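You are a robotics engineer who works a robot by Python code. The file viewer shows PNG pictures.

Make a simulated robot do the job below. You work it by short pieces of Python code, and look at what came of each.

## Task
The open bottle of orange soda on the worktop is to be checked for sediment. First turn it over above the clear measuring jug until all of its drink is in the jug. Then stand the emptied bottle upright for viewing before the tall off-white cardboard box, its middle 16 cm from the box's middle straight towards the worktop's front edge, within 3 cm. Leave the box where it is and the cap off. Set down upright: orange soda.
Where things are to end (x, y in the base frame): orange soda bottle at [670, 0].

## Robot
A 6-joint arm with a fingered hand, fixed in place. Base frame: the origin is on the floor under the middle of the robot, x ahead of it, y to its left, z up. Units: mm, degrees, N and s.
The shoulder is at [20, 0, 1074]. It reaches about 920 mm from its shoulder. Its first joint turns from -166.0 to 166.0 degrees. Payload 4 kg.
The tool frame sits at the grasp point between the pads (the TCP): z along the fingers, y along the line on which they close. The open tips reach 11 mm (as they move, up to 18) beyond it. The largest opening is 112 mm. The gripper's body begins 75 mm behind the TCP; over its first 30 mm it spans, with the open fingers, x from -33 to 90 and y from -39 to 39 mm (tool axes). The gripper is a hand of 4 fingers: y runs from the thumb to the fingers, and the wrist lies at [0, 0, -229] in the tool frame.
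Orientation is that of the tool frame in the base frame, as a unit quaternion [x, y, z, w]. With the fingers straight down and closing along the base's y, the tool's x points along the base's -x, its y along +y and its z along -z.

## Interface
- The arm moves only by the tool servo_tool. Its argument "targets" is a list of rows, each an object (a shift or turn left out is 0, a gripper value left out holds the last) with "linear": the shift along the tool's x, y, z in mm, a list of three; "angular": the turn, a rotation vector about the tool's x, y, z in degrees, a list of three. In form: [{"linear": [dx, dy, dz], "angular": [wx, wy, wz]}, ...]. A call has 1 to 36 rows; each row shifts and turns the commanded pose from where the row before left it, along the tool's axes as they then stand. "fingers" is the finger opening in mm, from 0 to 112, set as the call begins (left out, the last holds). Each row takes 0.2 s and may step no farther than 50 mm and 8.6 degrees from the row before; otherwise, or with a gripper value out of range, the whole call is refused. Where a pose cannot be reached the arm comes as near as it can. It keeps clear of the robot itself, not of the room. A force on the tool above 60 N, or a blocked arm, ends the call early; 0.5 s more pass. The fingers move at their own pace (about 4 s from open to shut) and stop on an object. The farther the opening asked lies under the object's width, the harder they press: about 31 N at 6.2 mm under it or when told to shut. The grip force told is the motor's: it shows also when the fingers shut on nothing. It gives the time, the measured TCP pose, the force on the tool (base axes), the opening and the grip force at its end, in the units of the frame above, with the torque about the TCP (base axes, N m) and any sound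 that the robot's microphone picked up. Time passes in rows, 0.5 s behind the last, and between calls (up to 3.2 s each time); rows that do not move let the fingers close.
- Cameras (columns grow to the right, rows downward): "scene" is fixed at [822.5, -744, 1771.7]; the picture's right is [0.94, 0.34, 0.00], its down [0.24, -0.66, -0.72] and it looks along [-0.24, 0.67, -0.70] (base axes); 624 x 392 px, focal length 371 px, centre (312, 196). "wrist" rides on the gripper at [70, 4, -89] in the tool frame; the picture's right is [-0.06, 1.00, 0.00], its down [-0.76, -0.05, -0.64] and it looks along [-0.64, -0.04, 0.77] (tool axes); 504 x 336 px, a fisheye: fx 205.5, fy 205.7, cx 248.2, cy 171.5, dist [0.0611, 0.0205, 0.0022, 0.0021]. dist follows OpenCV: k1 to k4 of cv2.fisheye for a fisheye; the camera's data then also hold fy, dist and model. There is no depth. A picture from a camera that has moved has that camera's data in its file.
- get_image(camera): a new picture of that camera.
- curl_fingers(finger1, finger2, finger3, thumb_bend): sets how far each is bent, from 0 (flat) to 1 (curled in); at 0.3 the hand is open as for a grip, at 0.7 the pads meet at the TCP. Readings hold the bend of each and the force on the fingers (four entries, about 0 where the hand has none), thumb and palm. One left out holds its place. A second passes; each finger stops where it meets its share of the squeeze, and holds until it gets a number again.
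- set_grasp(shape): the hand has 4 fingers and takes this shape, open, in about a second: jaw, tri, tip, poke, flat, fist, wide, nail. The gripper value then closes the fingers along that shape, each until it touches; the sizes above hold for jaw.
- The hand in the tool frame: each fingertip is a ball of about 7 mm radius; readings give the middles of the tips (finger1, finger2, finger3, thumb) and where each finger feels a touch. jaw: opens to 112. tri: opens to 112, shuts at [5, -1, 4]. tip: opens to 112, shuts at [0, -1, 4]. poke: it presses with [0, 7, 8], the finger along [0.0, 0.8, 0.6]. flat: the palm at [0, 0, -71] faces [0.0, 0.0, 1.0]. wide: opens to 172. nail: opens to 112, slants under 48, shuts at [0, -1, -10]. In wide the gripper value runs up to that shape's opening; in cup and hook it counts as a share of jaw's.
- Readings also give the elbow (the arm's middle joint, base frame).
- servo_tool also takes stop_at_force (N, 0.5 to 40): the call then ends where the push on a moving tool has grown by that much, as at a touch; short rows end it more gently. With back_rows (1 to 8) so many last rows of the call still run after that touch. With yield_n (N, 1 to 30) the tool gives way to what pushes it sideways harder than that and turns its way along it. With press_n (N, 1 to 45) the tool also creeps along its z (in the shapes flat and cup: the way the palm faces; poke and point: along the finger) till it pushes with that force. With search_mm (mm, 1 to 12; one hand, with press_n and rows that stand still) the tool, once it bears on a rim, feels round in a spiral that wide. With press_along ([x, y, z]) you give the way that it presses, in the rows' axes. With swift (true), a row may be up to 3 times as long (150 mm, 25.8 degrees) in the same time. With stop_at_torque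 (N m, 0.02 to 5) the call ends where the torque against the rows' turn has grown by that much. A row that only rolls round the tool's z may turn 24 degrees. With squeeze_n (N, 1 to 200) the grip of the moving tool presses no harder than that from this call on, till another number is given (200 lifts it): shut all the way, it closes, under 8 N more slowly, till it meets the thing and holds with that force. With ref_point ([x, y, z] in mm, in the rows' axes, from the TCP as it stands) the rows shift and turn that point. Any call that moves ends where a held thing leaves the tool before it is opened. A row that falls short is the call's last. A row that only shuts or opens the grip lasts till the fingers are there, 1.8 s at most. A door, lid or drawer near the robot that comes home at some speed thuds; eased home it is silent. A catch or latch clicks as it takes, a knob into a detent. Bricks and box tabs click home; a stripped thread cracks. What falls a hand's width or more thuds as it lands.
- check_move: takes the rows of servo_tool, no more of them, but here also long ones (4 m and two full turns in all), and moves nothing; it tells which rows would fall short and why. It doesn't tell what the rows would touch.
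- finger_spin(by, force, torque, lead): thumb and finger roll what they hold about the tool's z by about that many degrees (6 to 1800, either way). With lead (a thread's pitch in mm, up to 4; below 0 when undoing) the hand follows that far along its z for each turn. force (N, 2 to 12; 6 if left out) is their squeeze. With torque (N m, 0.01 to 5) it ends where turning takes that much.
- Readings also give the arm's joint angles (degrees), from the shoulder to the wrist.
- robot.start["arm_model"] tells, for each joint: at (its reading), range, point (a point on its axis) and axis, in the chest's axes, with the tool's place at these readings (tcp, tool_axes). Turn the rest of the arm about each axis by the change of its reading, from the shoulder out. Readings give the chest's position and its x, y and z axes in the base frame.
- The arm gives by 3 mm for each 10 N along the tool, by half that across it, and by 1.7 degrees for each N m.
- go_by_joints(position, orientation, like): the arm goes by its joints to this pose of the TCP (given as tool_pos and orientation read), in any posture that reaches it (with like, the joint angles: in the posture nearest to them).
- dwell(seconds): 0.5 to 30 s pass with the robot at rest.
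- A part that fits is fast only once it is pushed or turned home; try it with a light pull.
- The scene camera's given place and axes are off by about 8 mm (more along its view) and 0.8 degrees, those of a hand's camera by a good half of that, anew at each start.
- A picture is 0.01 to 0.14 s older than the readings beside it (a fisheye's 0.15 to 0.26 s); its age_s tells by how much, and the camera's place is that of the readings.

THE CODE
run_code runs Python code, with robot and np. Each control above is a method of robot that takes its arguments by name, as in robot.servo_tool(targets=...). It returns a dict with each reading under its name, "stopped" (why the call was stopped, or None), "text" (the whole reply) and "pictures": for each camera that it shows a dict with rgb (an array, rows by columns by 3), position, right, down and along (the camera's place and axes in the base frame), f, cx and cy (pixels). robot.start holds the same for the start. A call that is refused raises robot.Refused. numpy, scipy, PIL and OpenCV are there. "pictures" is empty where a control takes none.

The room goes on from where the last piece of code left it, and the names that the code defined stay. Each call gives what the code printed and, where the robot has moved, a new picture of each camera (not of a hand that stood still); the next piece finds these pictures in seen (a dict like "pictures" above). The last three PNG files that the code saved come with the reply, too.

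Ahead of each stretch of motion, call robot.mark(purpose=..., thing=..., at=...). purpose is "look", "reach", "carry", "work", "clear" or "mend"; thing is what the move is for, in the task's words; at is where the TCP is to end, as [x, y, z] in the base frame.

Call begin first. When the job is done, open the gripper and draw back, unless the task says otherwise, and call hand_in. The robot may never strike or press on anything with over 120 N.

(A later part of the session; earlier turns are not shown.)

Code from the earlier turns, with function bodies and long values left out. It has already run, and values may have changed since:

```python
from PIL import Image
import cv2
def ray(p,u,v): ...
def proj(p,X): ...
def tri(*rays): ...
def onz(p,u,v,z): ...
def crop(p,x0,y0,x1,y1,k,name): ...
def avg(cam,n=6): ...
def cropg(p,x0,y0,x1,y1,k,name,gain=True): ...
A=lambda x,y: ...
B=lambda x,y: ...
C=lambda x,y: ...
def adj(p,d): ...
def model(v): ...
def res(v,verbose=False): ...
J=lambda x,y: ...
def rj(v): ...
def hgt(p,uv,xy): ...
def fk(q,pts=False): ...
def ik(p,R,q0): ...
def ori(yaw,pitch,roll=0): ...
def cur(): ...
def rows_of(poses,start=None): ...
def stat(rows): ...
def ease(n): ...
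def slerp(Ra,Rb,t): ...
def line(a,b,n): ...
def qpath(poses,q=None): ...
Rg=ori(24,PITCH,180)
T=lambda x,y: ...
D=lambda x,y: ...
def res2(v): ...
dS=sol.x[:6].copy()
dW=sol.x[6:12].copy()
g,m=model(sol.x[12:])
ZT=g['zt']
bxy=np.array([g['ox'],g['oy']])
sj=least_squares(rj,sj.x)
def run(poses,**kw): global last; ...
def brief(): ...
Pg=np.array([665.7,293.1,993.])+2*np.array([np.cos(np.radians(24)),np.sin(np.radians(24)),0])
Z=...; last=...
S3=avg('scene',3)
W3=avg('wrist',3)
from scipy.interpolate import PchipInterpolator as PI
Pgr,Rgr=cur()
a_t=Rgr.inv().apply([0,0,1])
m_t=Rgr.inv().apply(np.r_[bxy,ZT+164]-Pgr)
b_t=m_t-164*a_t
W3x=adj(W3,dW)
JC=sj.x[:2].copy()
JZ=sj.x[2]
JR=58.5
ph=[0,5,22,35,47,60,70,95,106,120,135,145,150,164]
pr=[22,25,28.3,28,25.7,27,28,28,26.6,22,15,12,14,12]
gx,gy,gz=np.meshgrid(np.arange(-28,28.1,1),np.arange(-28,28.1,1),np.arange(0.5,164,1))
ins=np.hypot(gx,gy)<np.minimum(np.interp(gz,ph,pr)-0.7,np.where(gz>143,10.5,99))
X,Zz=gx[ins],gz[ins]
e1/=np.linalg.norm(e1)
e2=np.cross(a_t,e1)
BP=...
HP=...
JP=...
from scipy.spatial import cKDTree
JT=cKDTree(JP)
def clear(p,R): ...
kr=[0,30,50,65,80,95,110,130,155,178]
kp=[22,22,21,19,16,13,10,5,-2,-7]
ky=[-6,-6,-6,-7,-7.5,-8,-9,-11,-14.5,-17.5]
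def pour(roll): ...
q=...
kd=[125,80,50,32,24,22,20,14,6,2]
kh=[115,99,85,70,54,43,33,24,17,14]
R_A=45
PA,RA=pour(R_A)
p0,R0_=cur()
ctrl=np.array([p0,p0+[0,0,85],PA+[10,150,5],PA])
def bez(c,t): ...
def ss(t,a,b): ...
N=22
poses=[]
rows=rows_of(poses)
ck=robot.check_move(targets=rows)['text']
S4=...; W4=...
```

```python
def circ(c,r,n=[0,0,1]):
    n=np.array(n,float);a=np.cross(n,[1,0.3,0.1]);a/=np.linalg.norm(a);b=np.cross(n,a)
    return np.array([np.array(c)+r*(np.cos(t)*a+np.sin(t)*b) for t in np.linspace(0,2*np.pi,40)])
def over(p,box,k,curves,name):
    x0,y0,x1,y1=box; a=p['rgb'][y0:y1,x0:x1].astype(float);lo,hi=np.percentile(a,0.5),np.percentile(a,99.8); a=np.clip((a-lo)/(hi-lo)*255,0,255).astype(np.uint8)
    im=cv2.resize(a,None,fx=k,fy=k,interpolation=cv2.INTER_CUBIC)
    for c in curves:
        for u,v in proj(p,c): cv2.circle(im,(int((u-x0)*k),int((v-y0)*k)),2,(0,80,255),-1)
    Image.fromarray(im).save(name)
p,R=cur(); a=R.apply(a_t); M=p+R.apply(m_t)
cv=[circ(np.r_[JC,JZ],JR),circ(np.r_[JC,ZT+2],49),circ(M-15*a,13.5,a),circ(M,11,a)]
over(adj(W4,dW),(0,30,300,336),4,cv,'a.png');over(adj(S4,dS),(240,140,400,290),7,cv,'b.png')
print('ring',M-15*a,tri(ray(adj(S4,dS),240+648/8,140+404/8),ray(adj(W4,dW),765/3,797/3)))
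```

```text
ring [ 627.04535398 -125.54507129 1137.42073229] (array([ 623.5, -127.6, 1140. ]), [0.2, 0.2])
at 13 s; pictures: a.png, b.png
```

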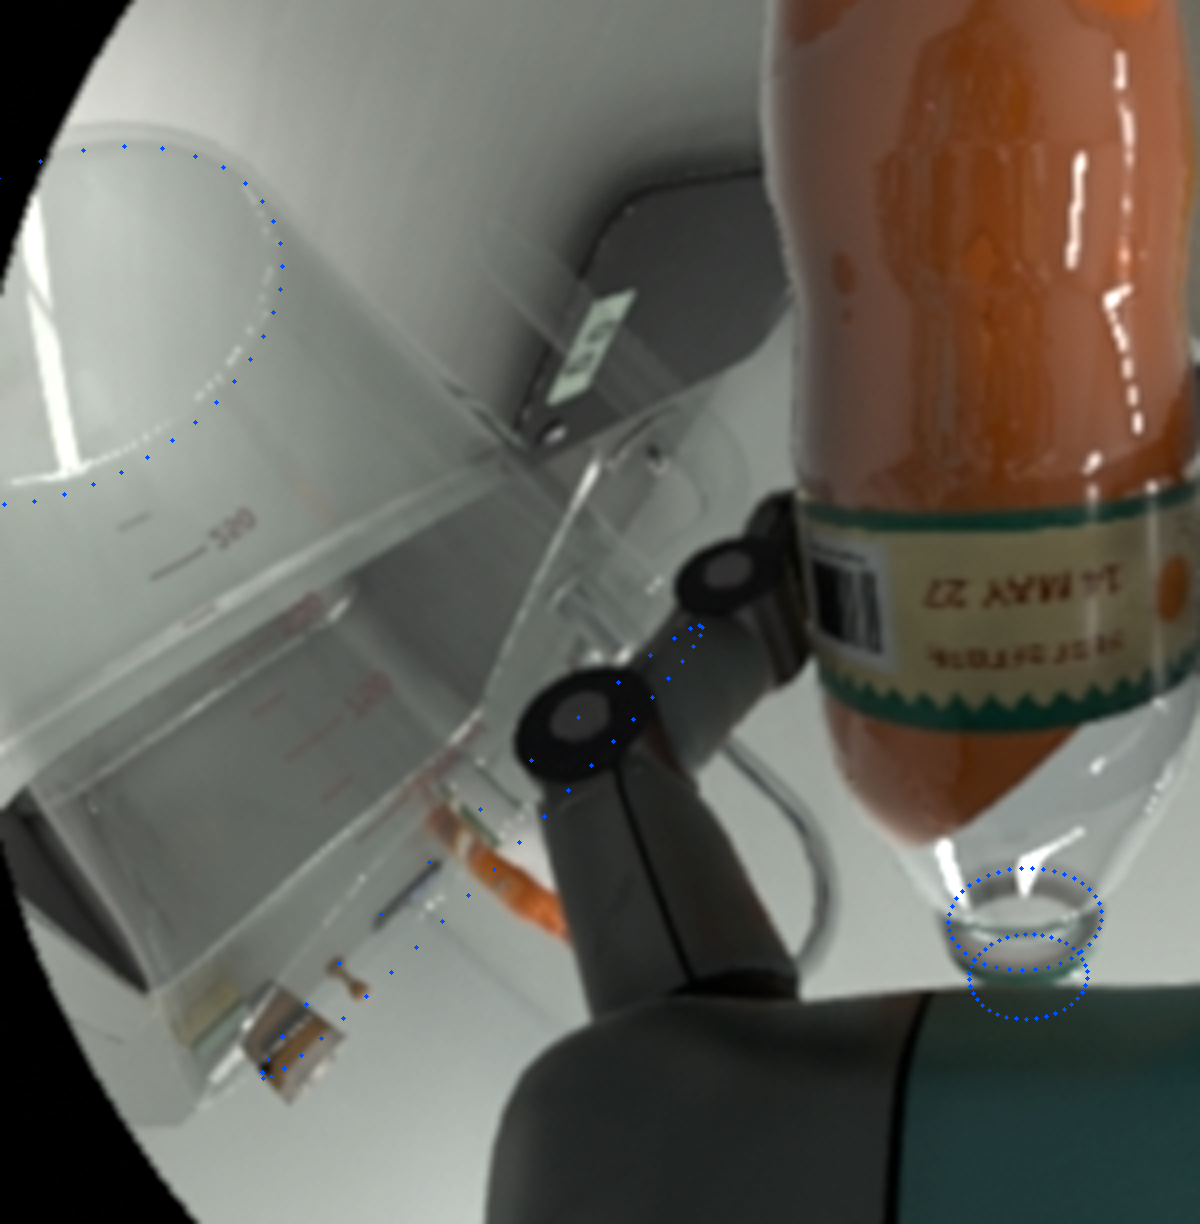

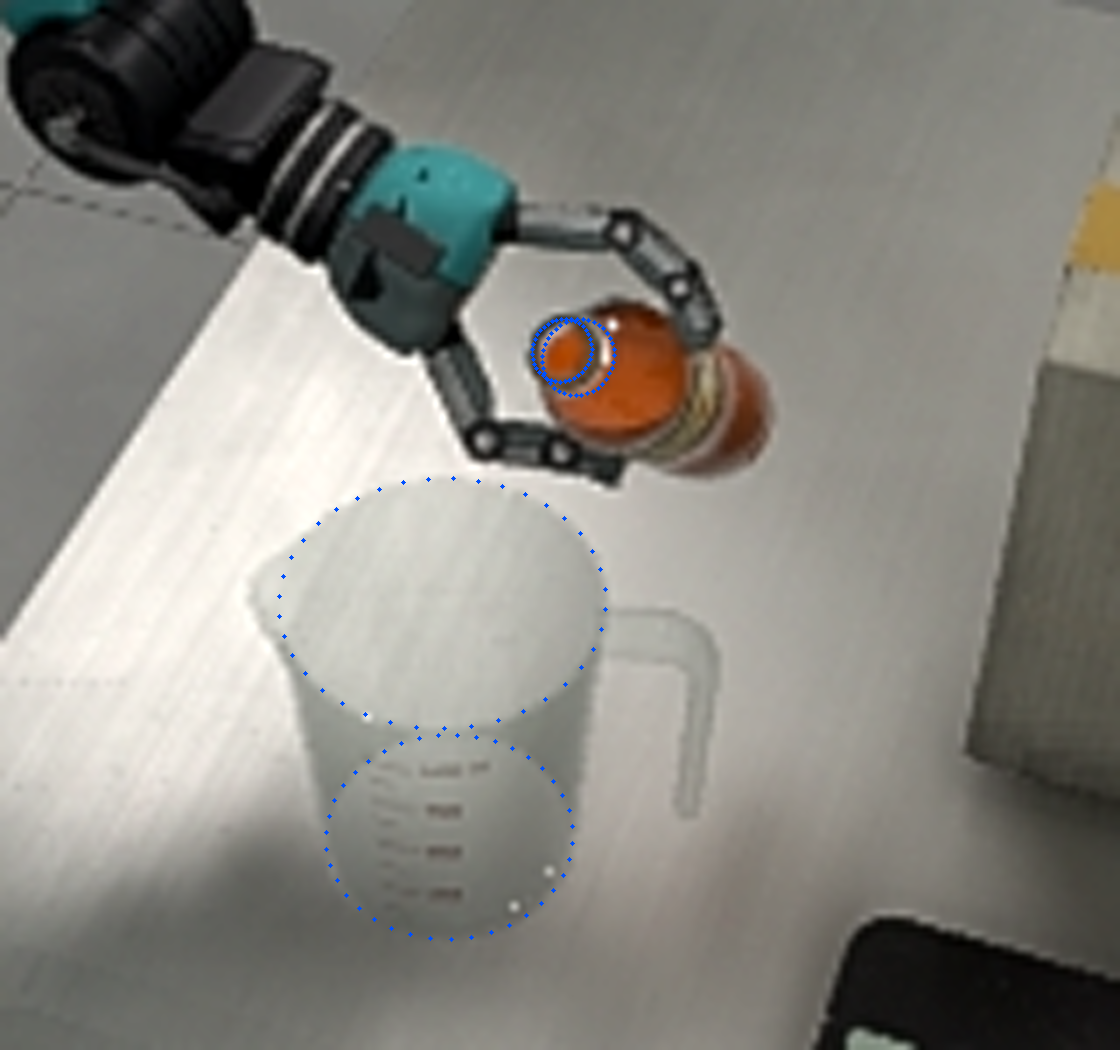

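```python
m_t=m_t+0.7*R.inv().apply([-3.5,-2.0,2.6])
JC=np.array([596.,-181.5]); JZ=1060.5
rl=list(PI([0,2,6,10,14,28],[45,49,65,75,79.5,91])(np.arange(1,29)))
poses=[pour(r) for r in rl]; rows=rows_of(poses); print(stat(rows))
robot.mark(purpose='work',thing='orange soda bottle, poured into the clear measuring jug',at=[float(v) for v in pour(178)[0]])
run(poses); print(last['text'])
pp=last['pictures']
if pp: cropg(pp['wrist'],0,0,504,336,3,'a.png');cropg(pp['scene'],240,140,400,290,7,'b.png')
```

```text
(28, np.float64(13.6), np.float64(4.7))
time_s: 18.6
tool_pos: [655.3, -86.6, 1099.9]
orientation: [0.596, 0.514, 0.411, 0.459]
force: [-0.1, 0.1, -2.7]
ft_torque: [-0.05, 0.05, 0.0]
grip_width: 46.1
finger_force: 16.0
shape: jaw
bend: [0.52, 0.53, 0.55, 0.53]
finger forces: [4.3, 5.1, 5.9, 0.0, 16.2, 0.0]
fingertips: [[18.5, 32.2, 4.7], [-0.2, 29.1, 3.4], [-19.3, 26.7, 5.4], [0.3, -31.4, 2.6]]
touch: [[18.8, 27.8, 3.8], [1.4, 25.3, 3.0], [-18.6, 22.7, 3.1], [0.3, -28.1, -1.8]]
joint angles: [8.1, 30.3, 0.0, 118.0, -0.9, -44.5, 0.2]
elbow: [246.9, -31.5, 1391.5]
joints allow a turn about the tool's z of: [170.0, -170.0]
chest position: [-0.7, 0.7, 1074.0]
chest axes: [[1.0, 0.0, -0.0001], [0.0, 1.0, 0.0], [0.0001, 0.0, 1.0]]
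at 19 s; pictures: scene, wrist
```

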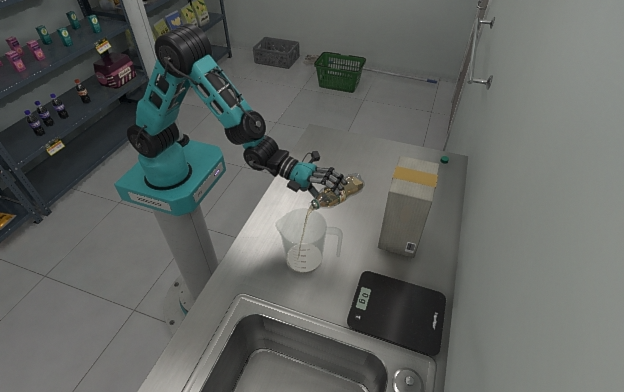

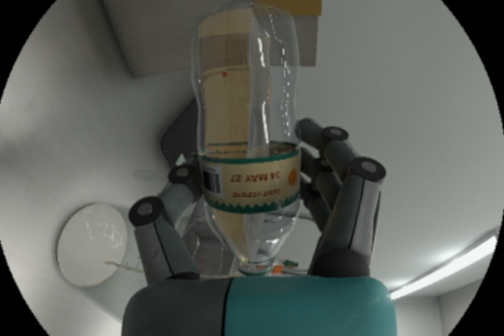

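```python
cropg(seen['wrist'],0,0,504,336,3,'a.png');cropg(seen['scene'],240,140,400,290,7,'b.png')
```

```text
at 19 s; pictures: a.png, b.png
```

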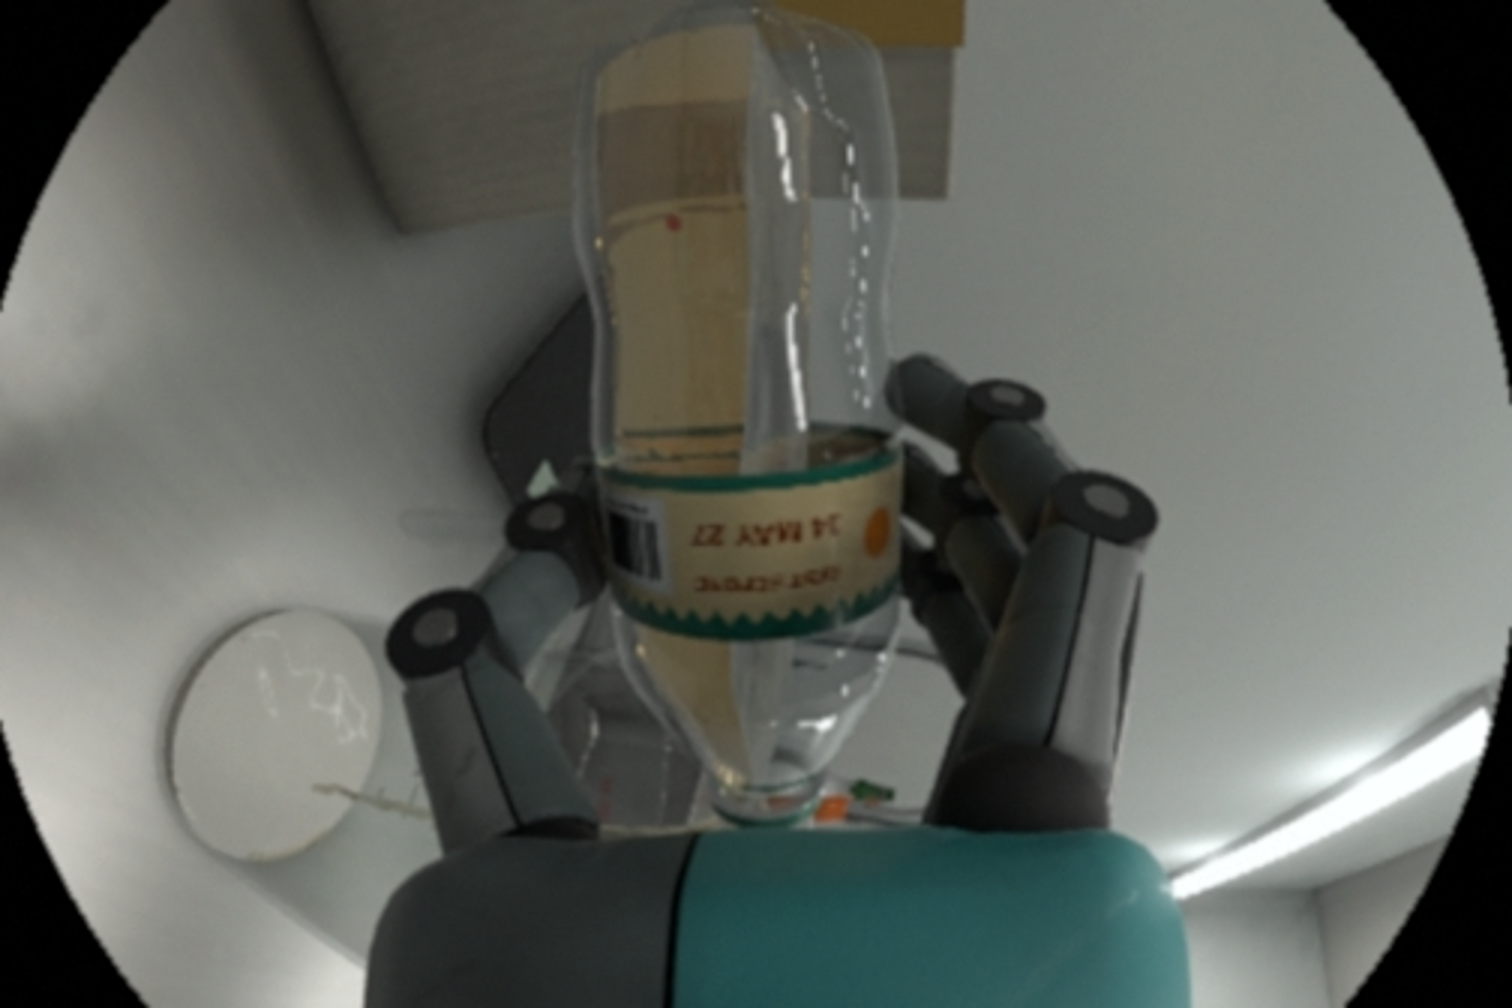

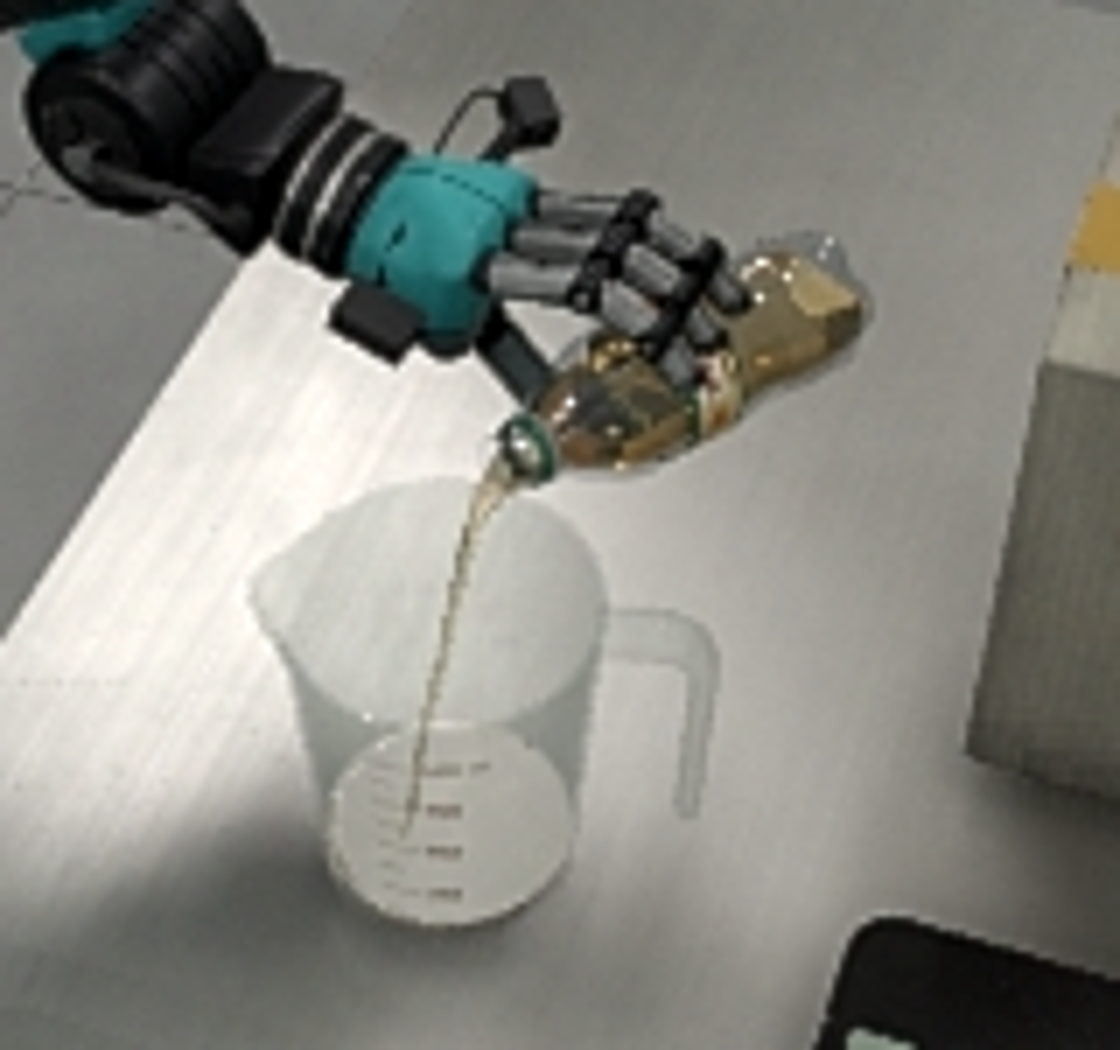

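```python
rl=list(PI([0,12,21,26,33,36,37],[91,100,111,130,171,178,178])(np.arange(1,37)))
poses=[pour(r) for r in rl]; rows=rows_of(poses); print(stat(rows),qpath(poses).round(0)[-1])
ck=robot.check_move(targets=rows)['text'];print(ck)
if 'would fall short' not in ck:
    robot.mark(purpose='work',thing='orange soda bottle, turned over above the clear measuring jug',at=[float(v) for v in poses[-1][0]])
    run(poses); brief()
    last=robot.dwell(seconds=2); print(last['text'])
    S5=avg('scene',2);W5=avg('wrist',2)
    cropg(W5,0,0,504,336,3,'a.png');cropg(S5,240,130,400,290,7,'b.png')
```

```text
(36, np.float64(11.8), np.float64(7.2)) [ 17.  32.   0. 121.   2. -70.  90.   0.]
every row is in reach
fingertips at the last pose, as now bent (base frame): [[615.0, -218.0, 1178.0], [618.0, -217.0, 1159.0], [621.0, -216.0, 1140.0], [635.0, -159.0, 1156.0]]
{'stopped': None, 'time_s': 30.2, 'tool_pos': [623.2, -188.0, 1157.5], 'force': [-0.1, 0.0, -0.5], 'ft_torque': [0.0, -0.02, 0.0], 'grip_width': 46.3, 'finger_force': 16.0, 'finger forces': [5.0, 5.9, 6.2, 0.1, 15.7, 0.0], 'joint angles': [16.3, 32.1, 0.0, 121.8, 3.7, -70.9, 91.2]}
time_s: 32.2
tool_pos: [623.3, -187.9, 1157.6]
orientation: [0.656, -0.088, 0.738, 0.129]
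force: [0.4, 0.0, -0.4]
mean force: [-0.07, 0.03, 0.1]
ft_torque: [0.0, 0.03, -0.05]
grip_width: 46.3
finger_force: 15.7
shape: jaw
bend: [0.52, 0.53, 0.55, 0.53]
finger forces: [5.0, 5.9, 6.0, 0.0, 15.6, 0.0]
fingertips: [[18.5, 32.2, 4.7], [-0.2, 29.1, 3.4], [-18.6, 27.8, 4.2], [0.1, -30.9, 3.5]]
touch: [[18.8, 28.5, 3.6], [1.2, 25.9, 3.3], [-19.1, 22.8, 4.1], [0.0, -27.3, -2.2]]
joint angles: [16.3, 32.1, 0.0, 121.8, 3.7, -70.9, 91.2]
elbow: [249.3, -65.4, 1384.0]
chest position: [-0.7, 0.7, 1074.0]
chest axes: [[1.0, 0.0, 0.0], [0.0, 1.0, 0.0], [0.0, 0.0, 1.0]]
at 32 s; pictures: scene, wrist, a.png, b.png
```

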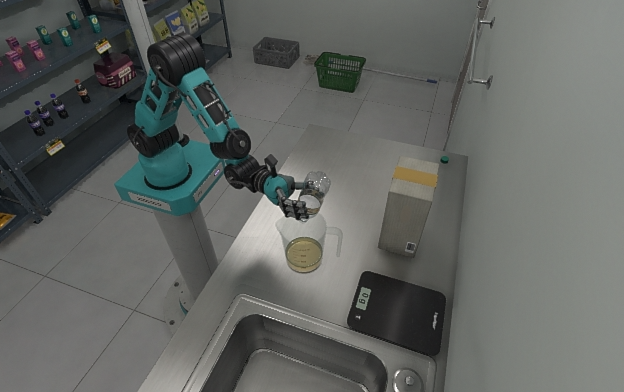

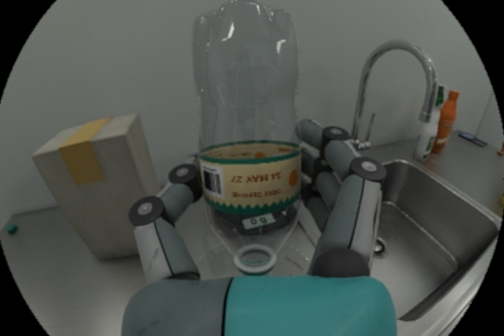

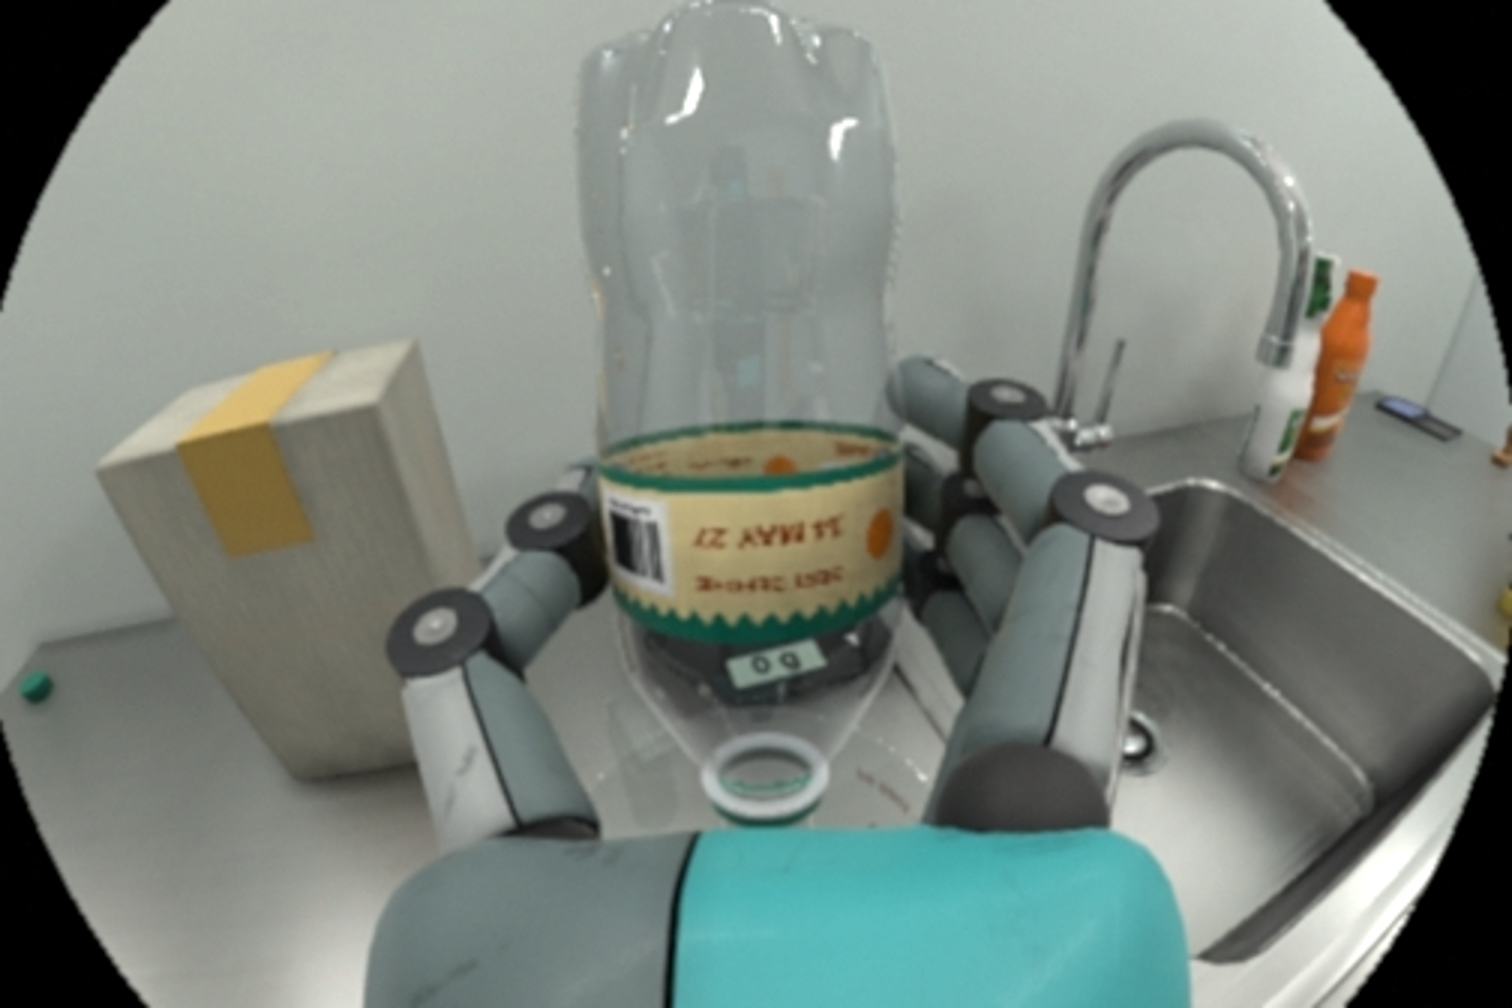

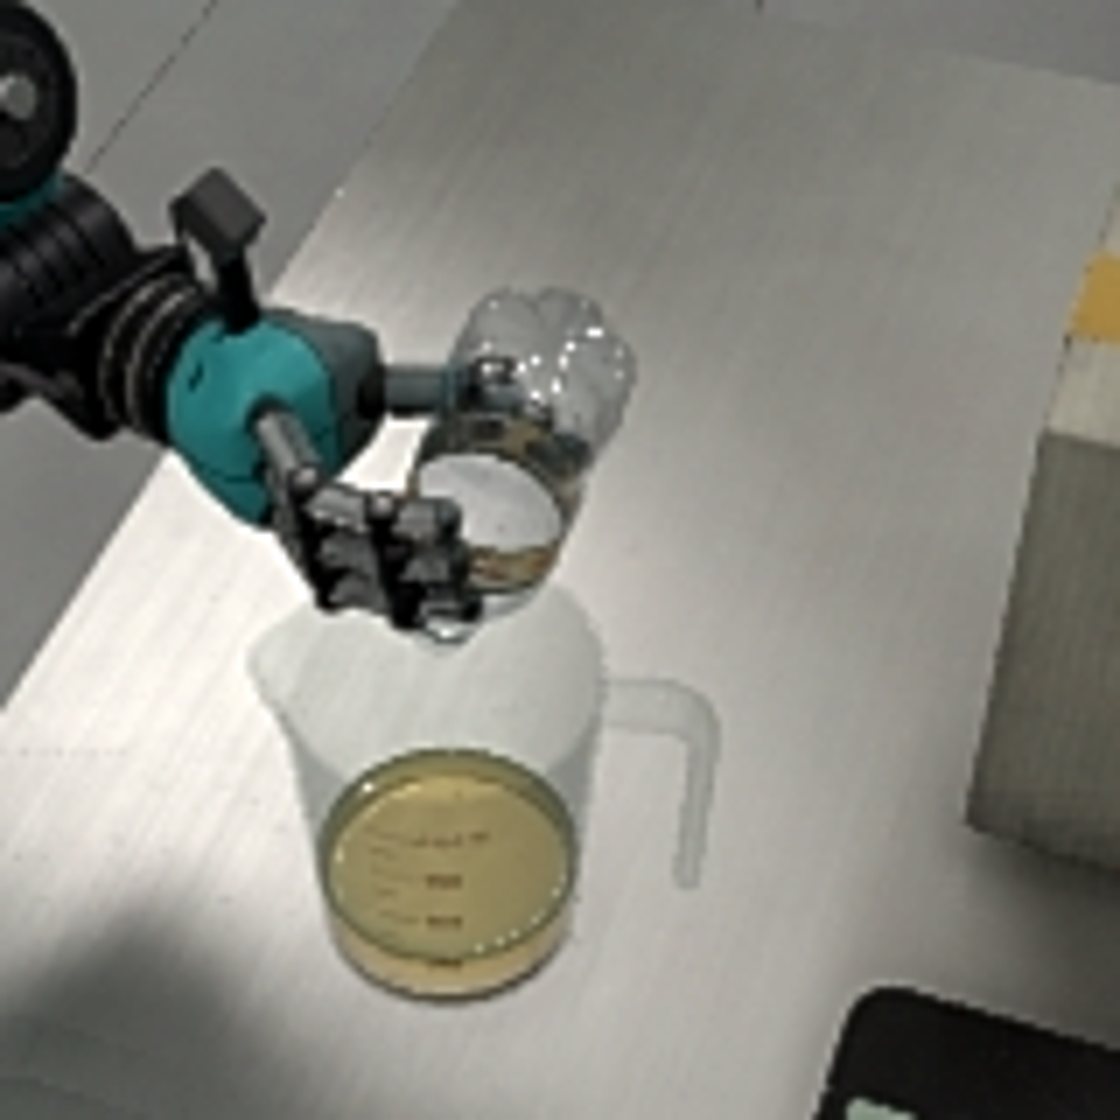

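```python
from scipy.interpolate import CubicSpline
Rp=ori(0,23.1,180); Pp=np.array([670,0,ZT])-Rp.apply(b_t); print('place TCP',Pp)
Pp[2]=993.5
p0,R0_=cur()
ks=[0,1,2,3,4,5,6]
kroll=[178,140,100,60,25,3,0]; kyaw=[-17.5,-12.5,-8.3,-5,-2,-0.3,0]; kpit=[-7,2,12,18,22,23.1,23.1]
kpos=np.array([p0,pour(140)[0]+[0,0,4],pour(100)[0]+[0,2,6],[665,-45,1085],[670,-13,1052],Pp+[0,-1,26],Pp+[0,0,7]])
cs=PI(ks,kpos)
def back(u): return cs(u),ori(float(PI(ks,kyaw)(u)),float(PI(ks,kpit)(u)),180+float(PI(ks,kroll)(u)))
us=np.linspace(0,6,400); ds=[back(u) for u in us]
L=np.r_[0,np.cumsum([np.hypot(np.linalg.norm(b[0]-a[0])/25,np.degrees((a[1].inv()*b[1]).magnitude())/8) for a,b in zip(ds,ds[1:])])]
N=30; w=np.minimum(1,np.minimum((np.arange(N)+.7)/4,(N-np.arange(N)-.3)/7)); tt=np.cumsum(w)/w.sum()
poses=[back(u) for u in np.interp(tt*L[-1],L,us)]; rows=rows_of(poses); print(stat(rows),min(min(clear(*x)) for x in poses))
ck=robot.check_move(targets=rows)['text'];print(ck)
if 'would fall short' not in ck and stat(rows)[2]<8.6 and min(min(clear(*x)) for x in poses)>15:
    robot.mark(purpose='carry',thing='emptied orange soda bottle',at=[float(v) for v in Pp])
    run(poses); brief()
    if last['stopped'] is None:
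        p,R=cur()
        run([(np.r_[Pp[:2],p[2]-1.5*i],Rp) for i in range(1,9)],stop_at_force=2.5); print(last['text'])
    S6=avg('scene',3);W6=avg('wrist',3)
    cropg(W6,0,0,504,336,3,'a.png');cropg(S6,260,140,420,290,7,'b.png')
```

```text
place TCP [673.71964276  -0.29918904 993.44974292]
(30, np.float64(12.2), np.float64(7.7)) 25.5
every row is in reach
fingertips at the last pose, as now bent (base frame): [[671.0, 33.0, 982.0], [678.0, 31.0, 1000.0], [686.0, 29.0, 1017.0], [677.0, -30.0, 1000.0]]
{'stopped': None, 'time_s': 38.6, 'tool_pos': [674.8, 0.6, 1002.1], 'force': [0.1, 0.0, 1.5], 'ft_torque': [0.03, -0.03, -0.01], 'grip_width': 46.3, 'finger_force': 15.6, 'finger forces': [5.0, 5.9, 6.2, 0.0, 15.6, 0.1], 'joint angles': [-0.4, 40.4, 0.0, 114.0, 0.7, -41.5, -89.0]}
time_s: 40.7
tool_pos: [672.8, 0.8, 993.4]
orientation: [-0.001, 0.836, 0.002, 0.548]
force: [0.2, 0.0, 1.3]
ft_torque: [0.06, -0.02, 0.04]
grip_width: 46.1
finger_force: 16.1
shape: jaw
bend: [0.52, 0.53, 0.55, 0.53]
finger forces: [5.1, 6.1, 6.2, 0.0, 15.7, 0.0]
fingertips: [[18.6, 32.9, 3.9], [-0.2, 29.1, 3.4], [-18.6, 27.8, 4.2], [0.1, -30.9, 3.5]]
touch: [[18.5, 28.2, 4.0], [1.5, 25.8, 2.7], [-19.0, 23.8, 3.5], [-0.2, -27.3, -2.0]]
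joint angles: [0.1, 41.1, 0.0, 114.2, -0.4, -41.9, -90.2]
elbow: [305.5, 1.8, 1340.9]
joints allow a turn about the tool's z of: [260.0, -80.0]
chest position: [-0.7, 0.7, 1074.0]
chest axes: [[1.0, 0.0, 0.0], [0.0, 1.0, 0.0], [0.0, 0.0, 1.0]]
stopped in row 8: the force on the tool changed by as much as was asked; the commanded pose now lies on the row's line, as far along as the tool got
at 41 s; pictures: scene, wrist, a.png, b.png
```

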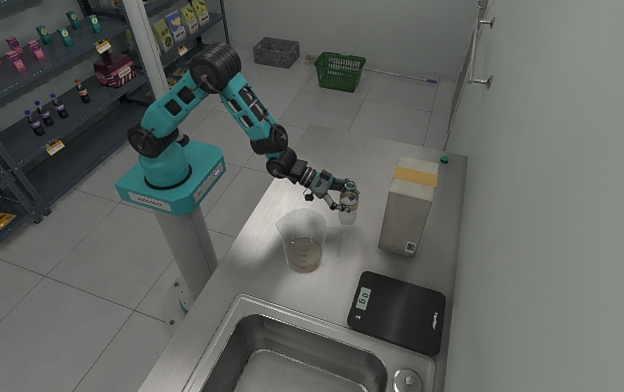

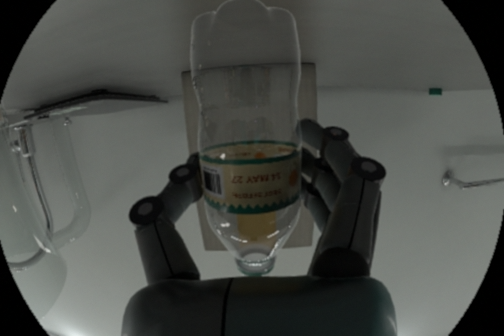

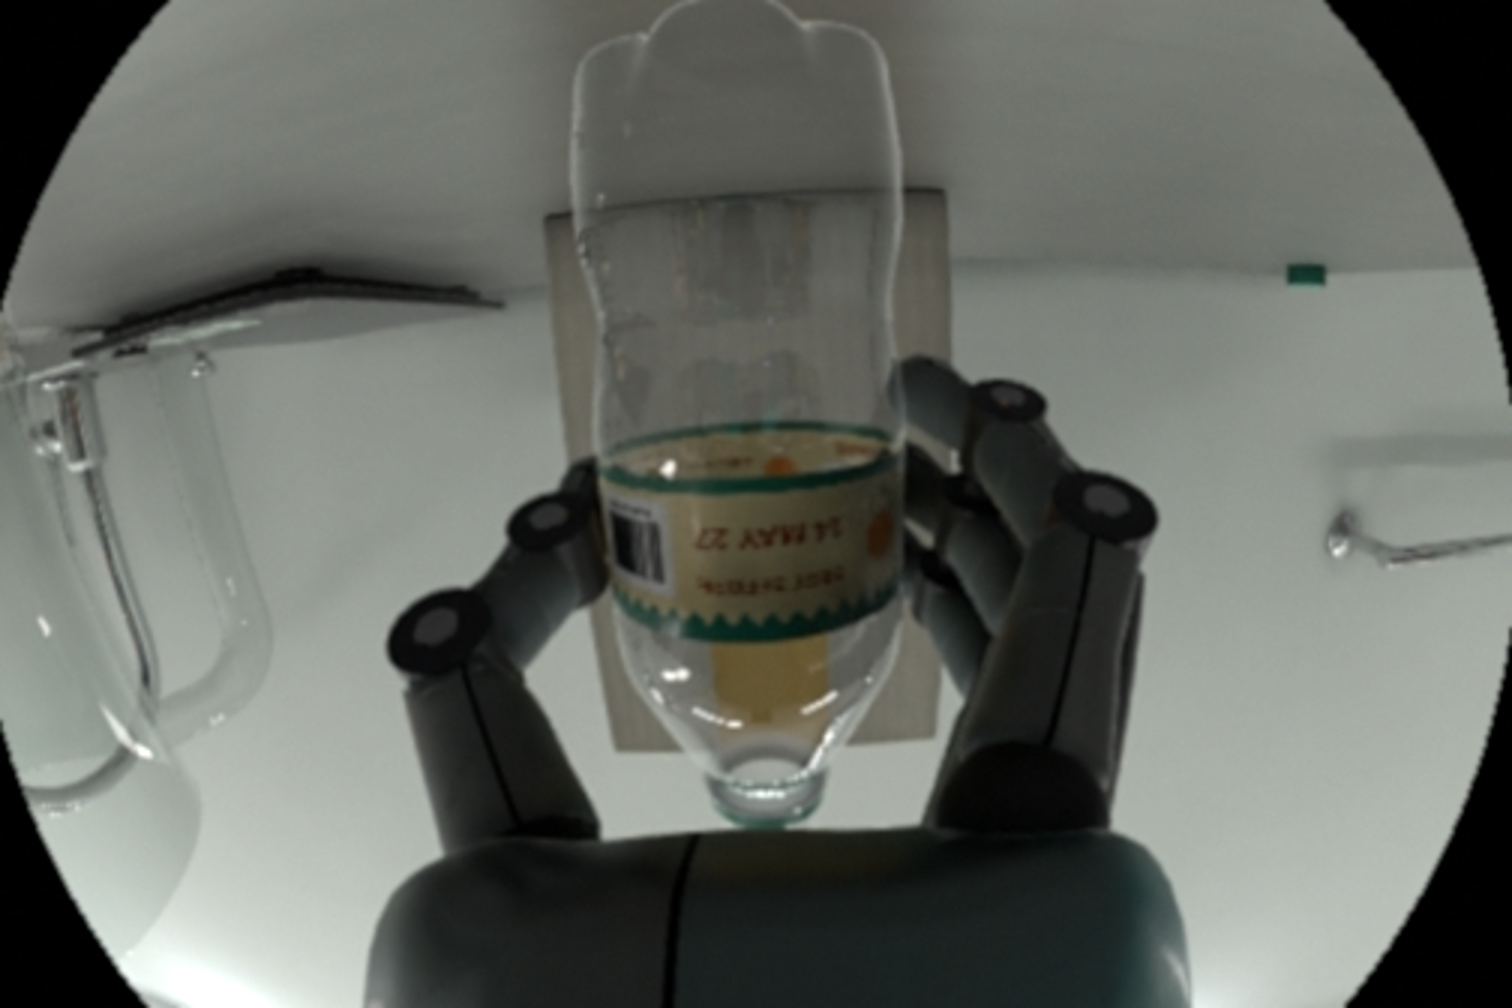

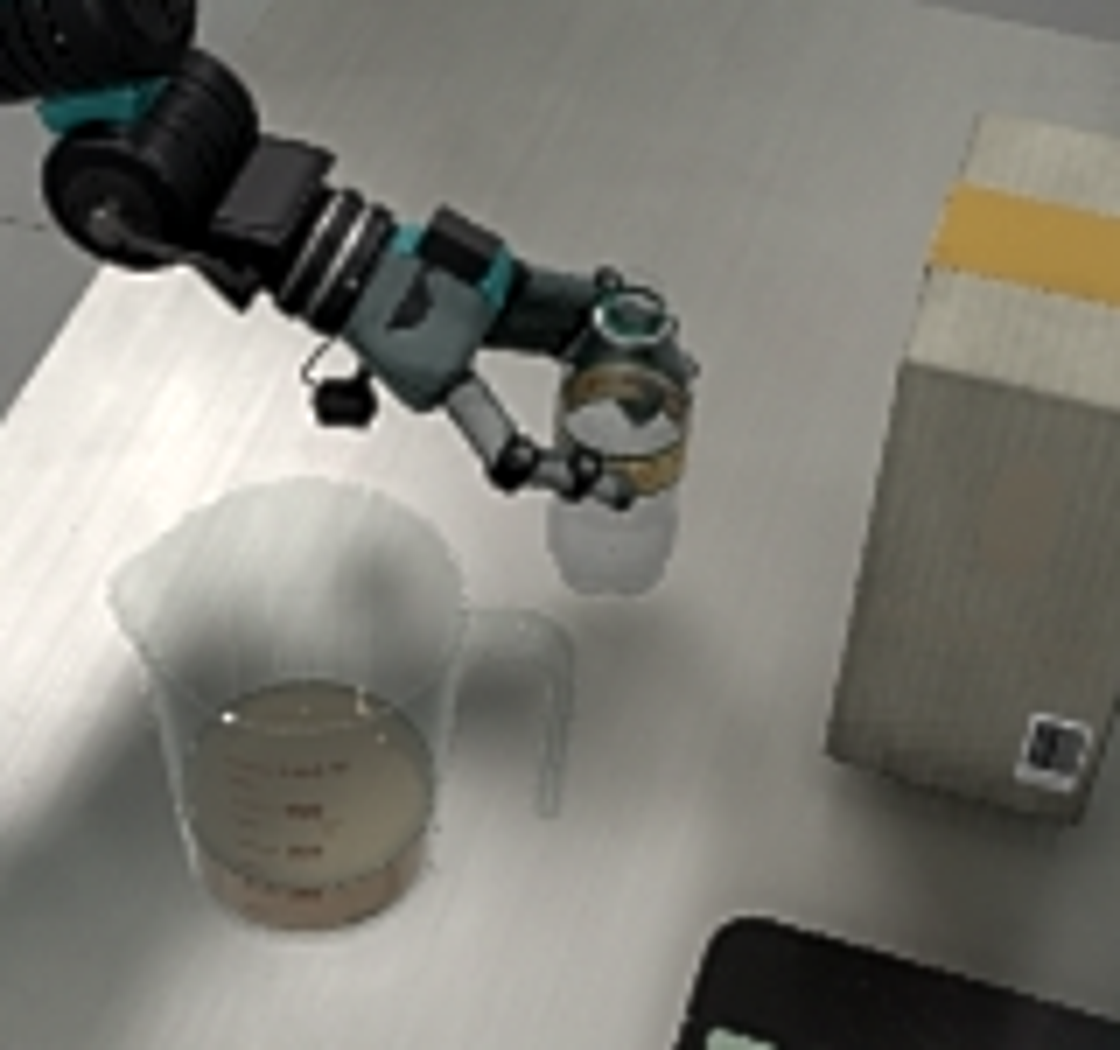

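```python
p,R=cur(); Pb=p-R.apply([0,0,125])+[0,10,25]
poses=line((p,R),(Pb,R),9); print(min(clear(*x)[1] for x in poses),qpath(poses).round(0)[-1])
robot.mark(purpose='clear',thing='emptied orange soda bottle',at=[float(v) for v in Pb])
last=robot.servo_tool(targets=[Z],fingers=88); brief()
if last['grip_width']>78:
    run(poses); brief()
S7=avg('scene',4);W7=avg('wrist',4)
cv=[circ([670,0,ZT+149],13.5),circ([670,0,ZT+1],22),circ([670,0,ZT+70],28),circ(np.r_[sj.x[:2],JZ],JR)]
over(adj(W7,dW),(0,0,504,336),3,cv,'a.png');over(adj(S7,dS),(260,130,470,300),6,cv,'b.png')
```

```text
72.3 [ -2.  21.   0. 135.   2. -43. -88.   0.]
{'stopped': None, 'time_s': 42.5, 'tool_pos': [672.9, 0.7, 993.2], 'force': [0.1, 0.7, 0.9], 'ft_torque': [-0.01, 0.0, 0.0], 'grip_width': 87.9, 'finger_force': 0.0, 'finger forces': [0.0, 0.0, 0.0, 0.0, 0.0, 0.0], 'joint angles': [0.1, 41.1, 0.0, 114.2, -0.4, -41.9, -90.3]}
{'stopped': None, 'time_s': 44.8, 'tool_pos': [557.8, 10.4, 1068.3], 'force': [-0.3, -0.8, -0.1], 'ft_torque': [-0.01, -0.01, 0.03], 'grip_width': 88.7, 'finger_force': 0.1, 'finger forces': [0.1, 0.0, 0.0, 0.0, 0.1, 0.1], 'joint angles': [-2.3, 21.4, 0.0, 135.8, 2.6, -43.7, -87.3]}
at 45 s; pictures: scene, wrist, a.png, b.png
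```

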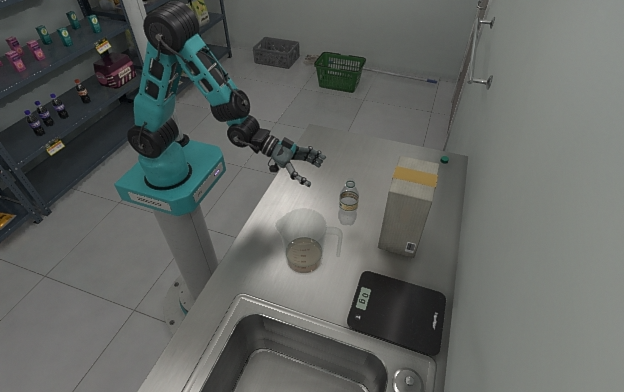

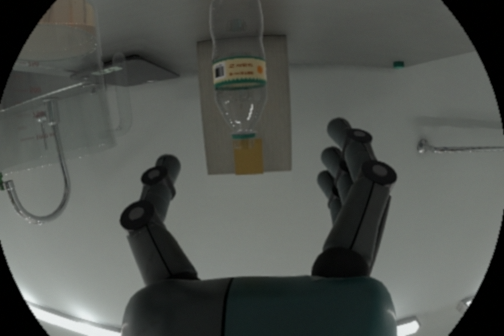

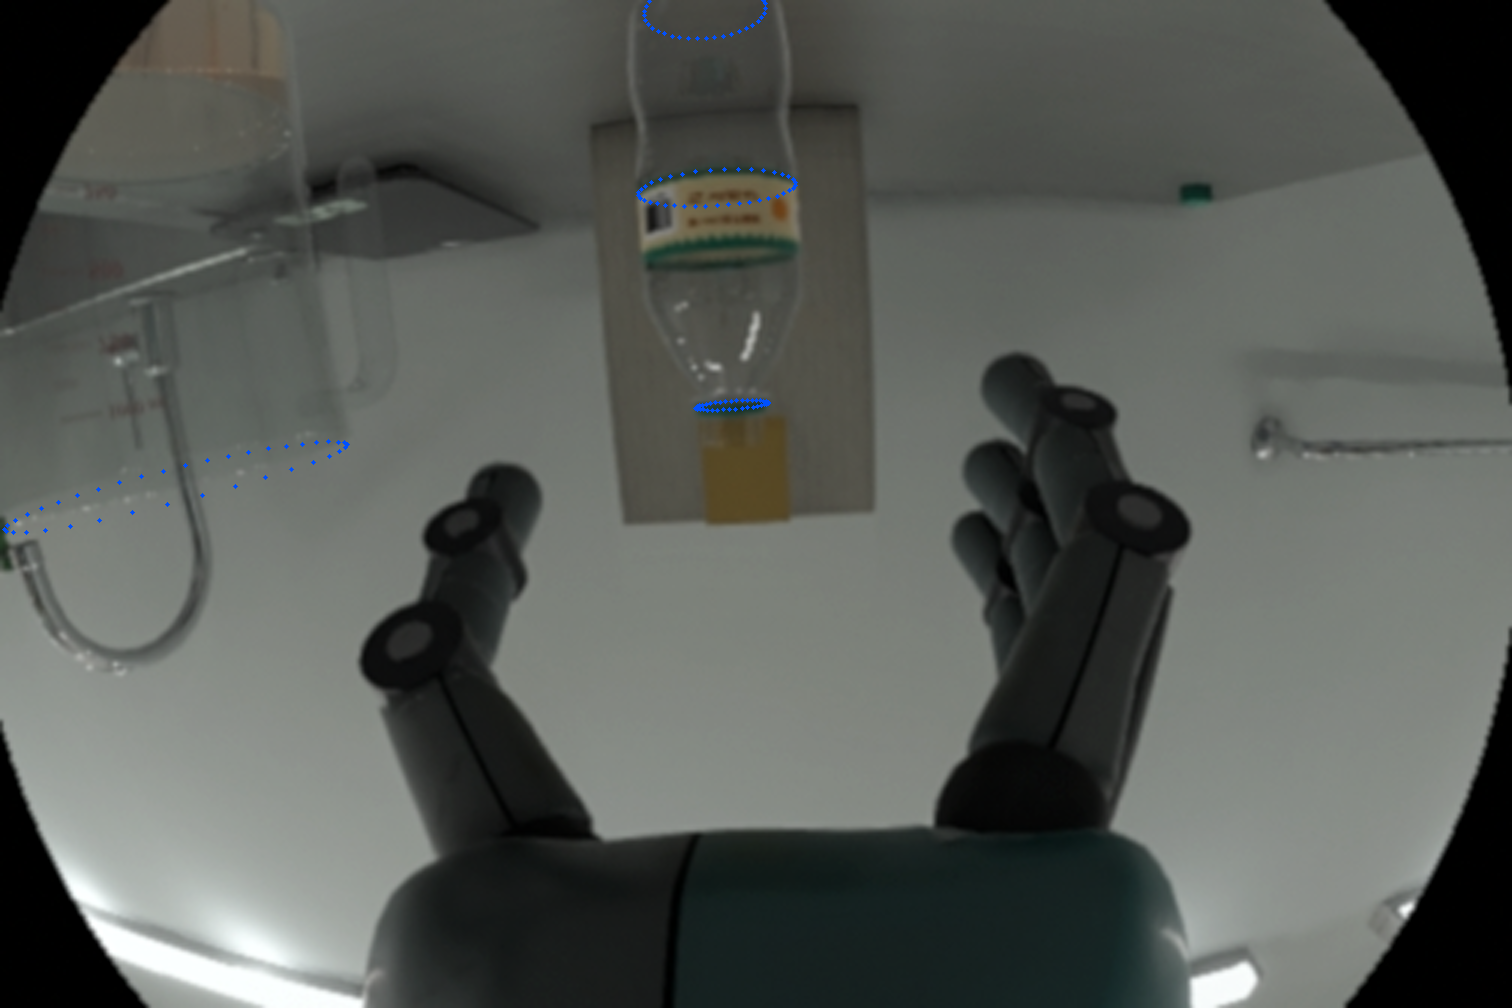

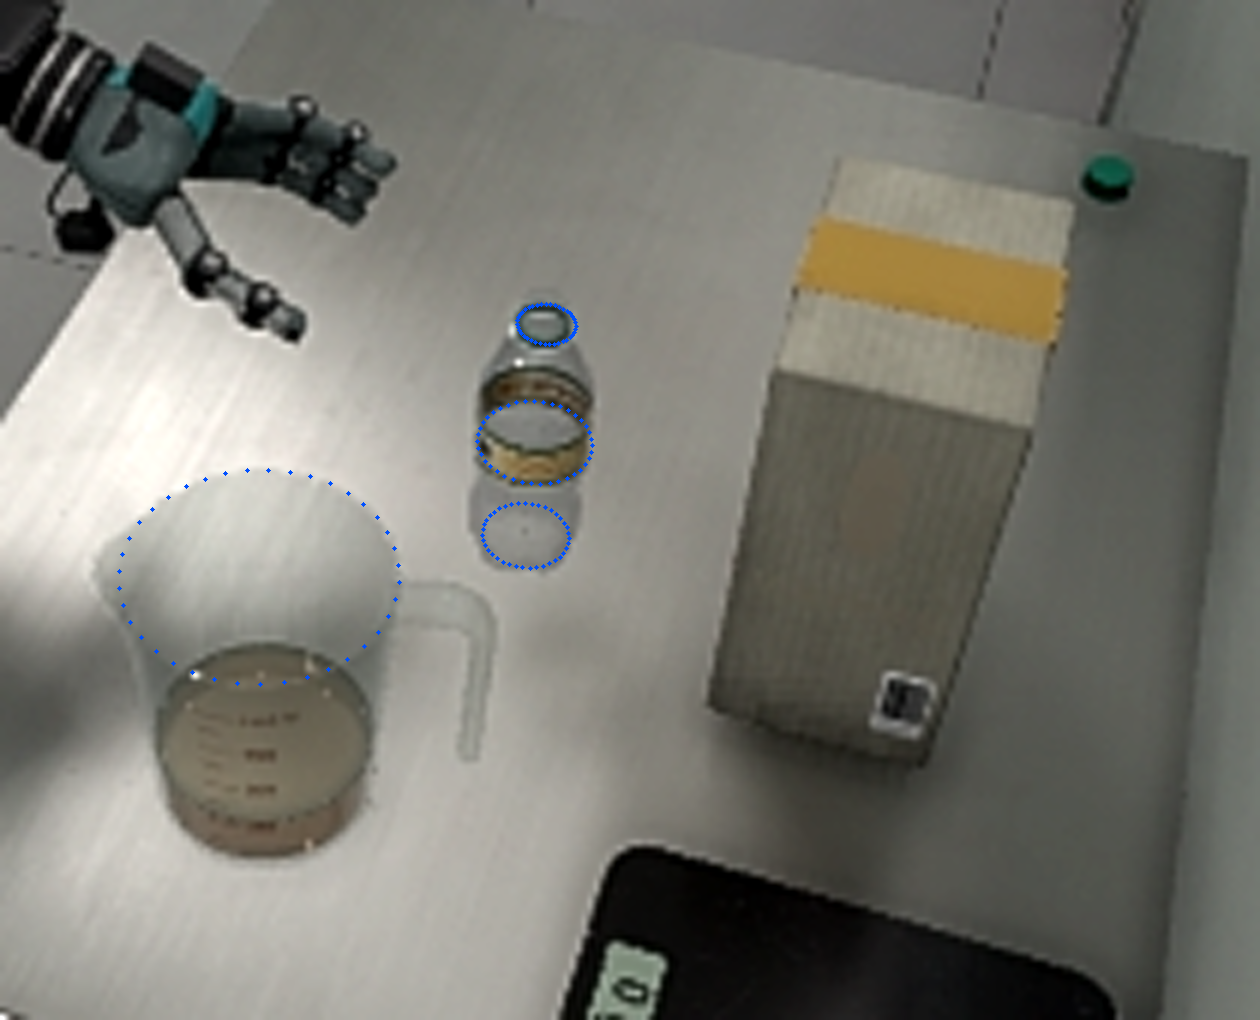

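Request:
hand_in()

```text
Handed in.
```

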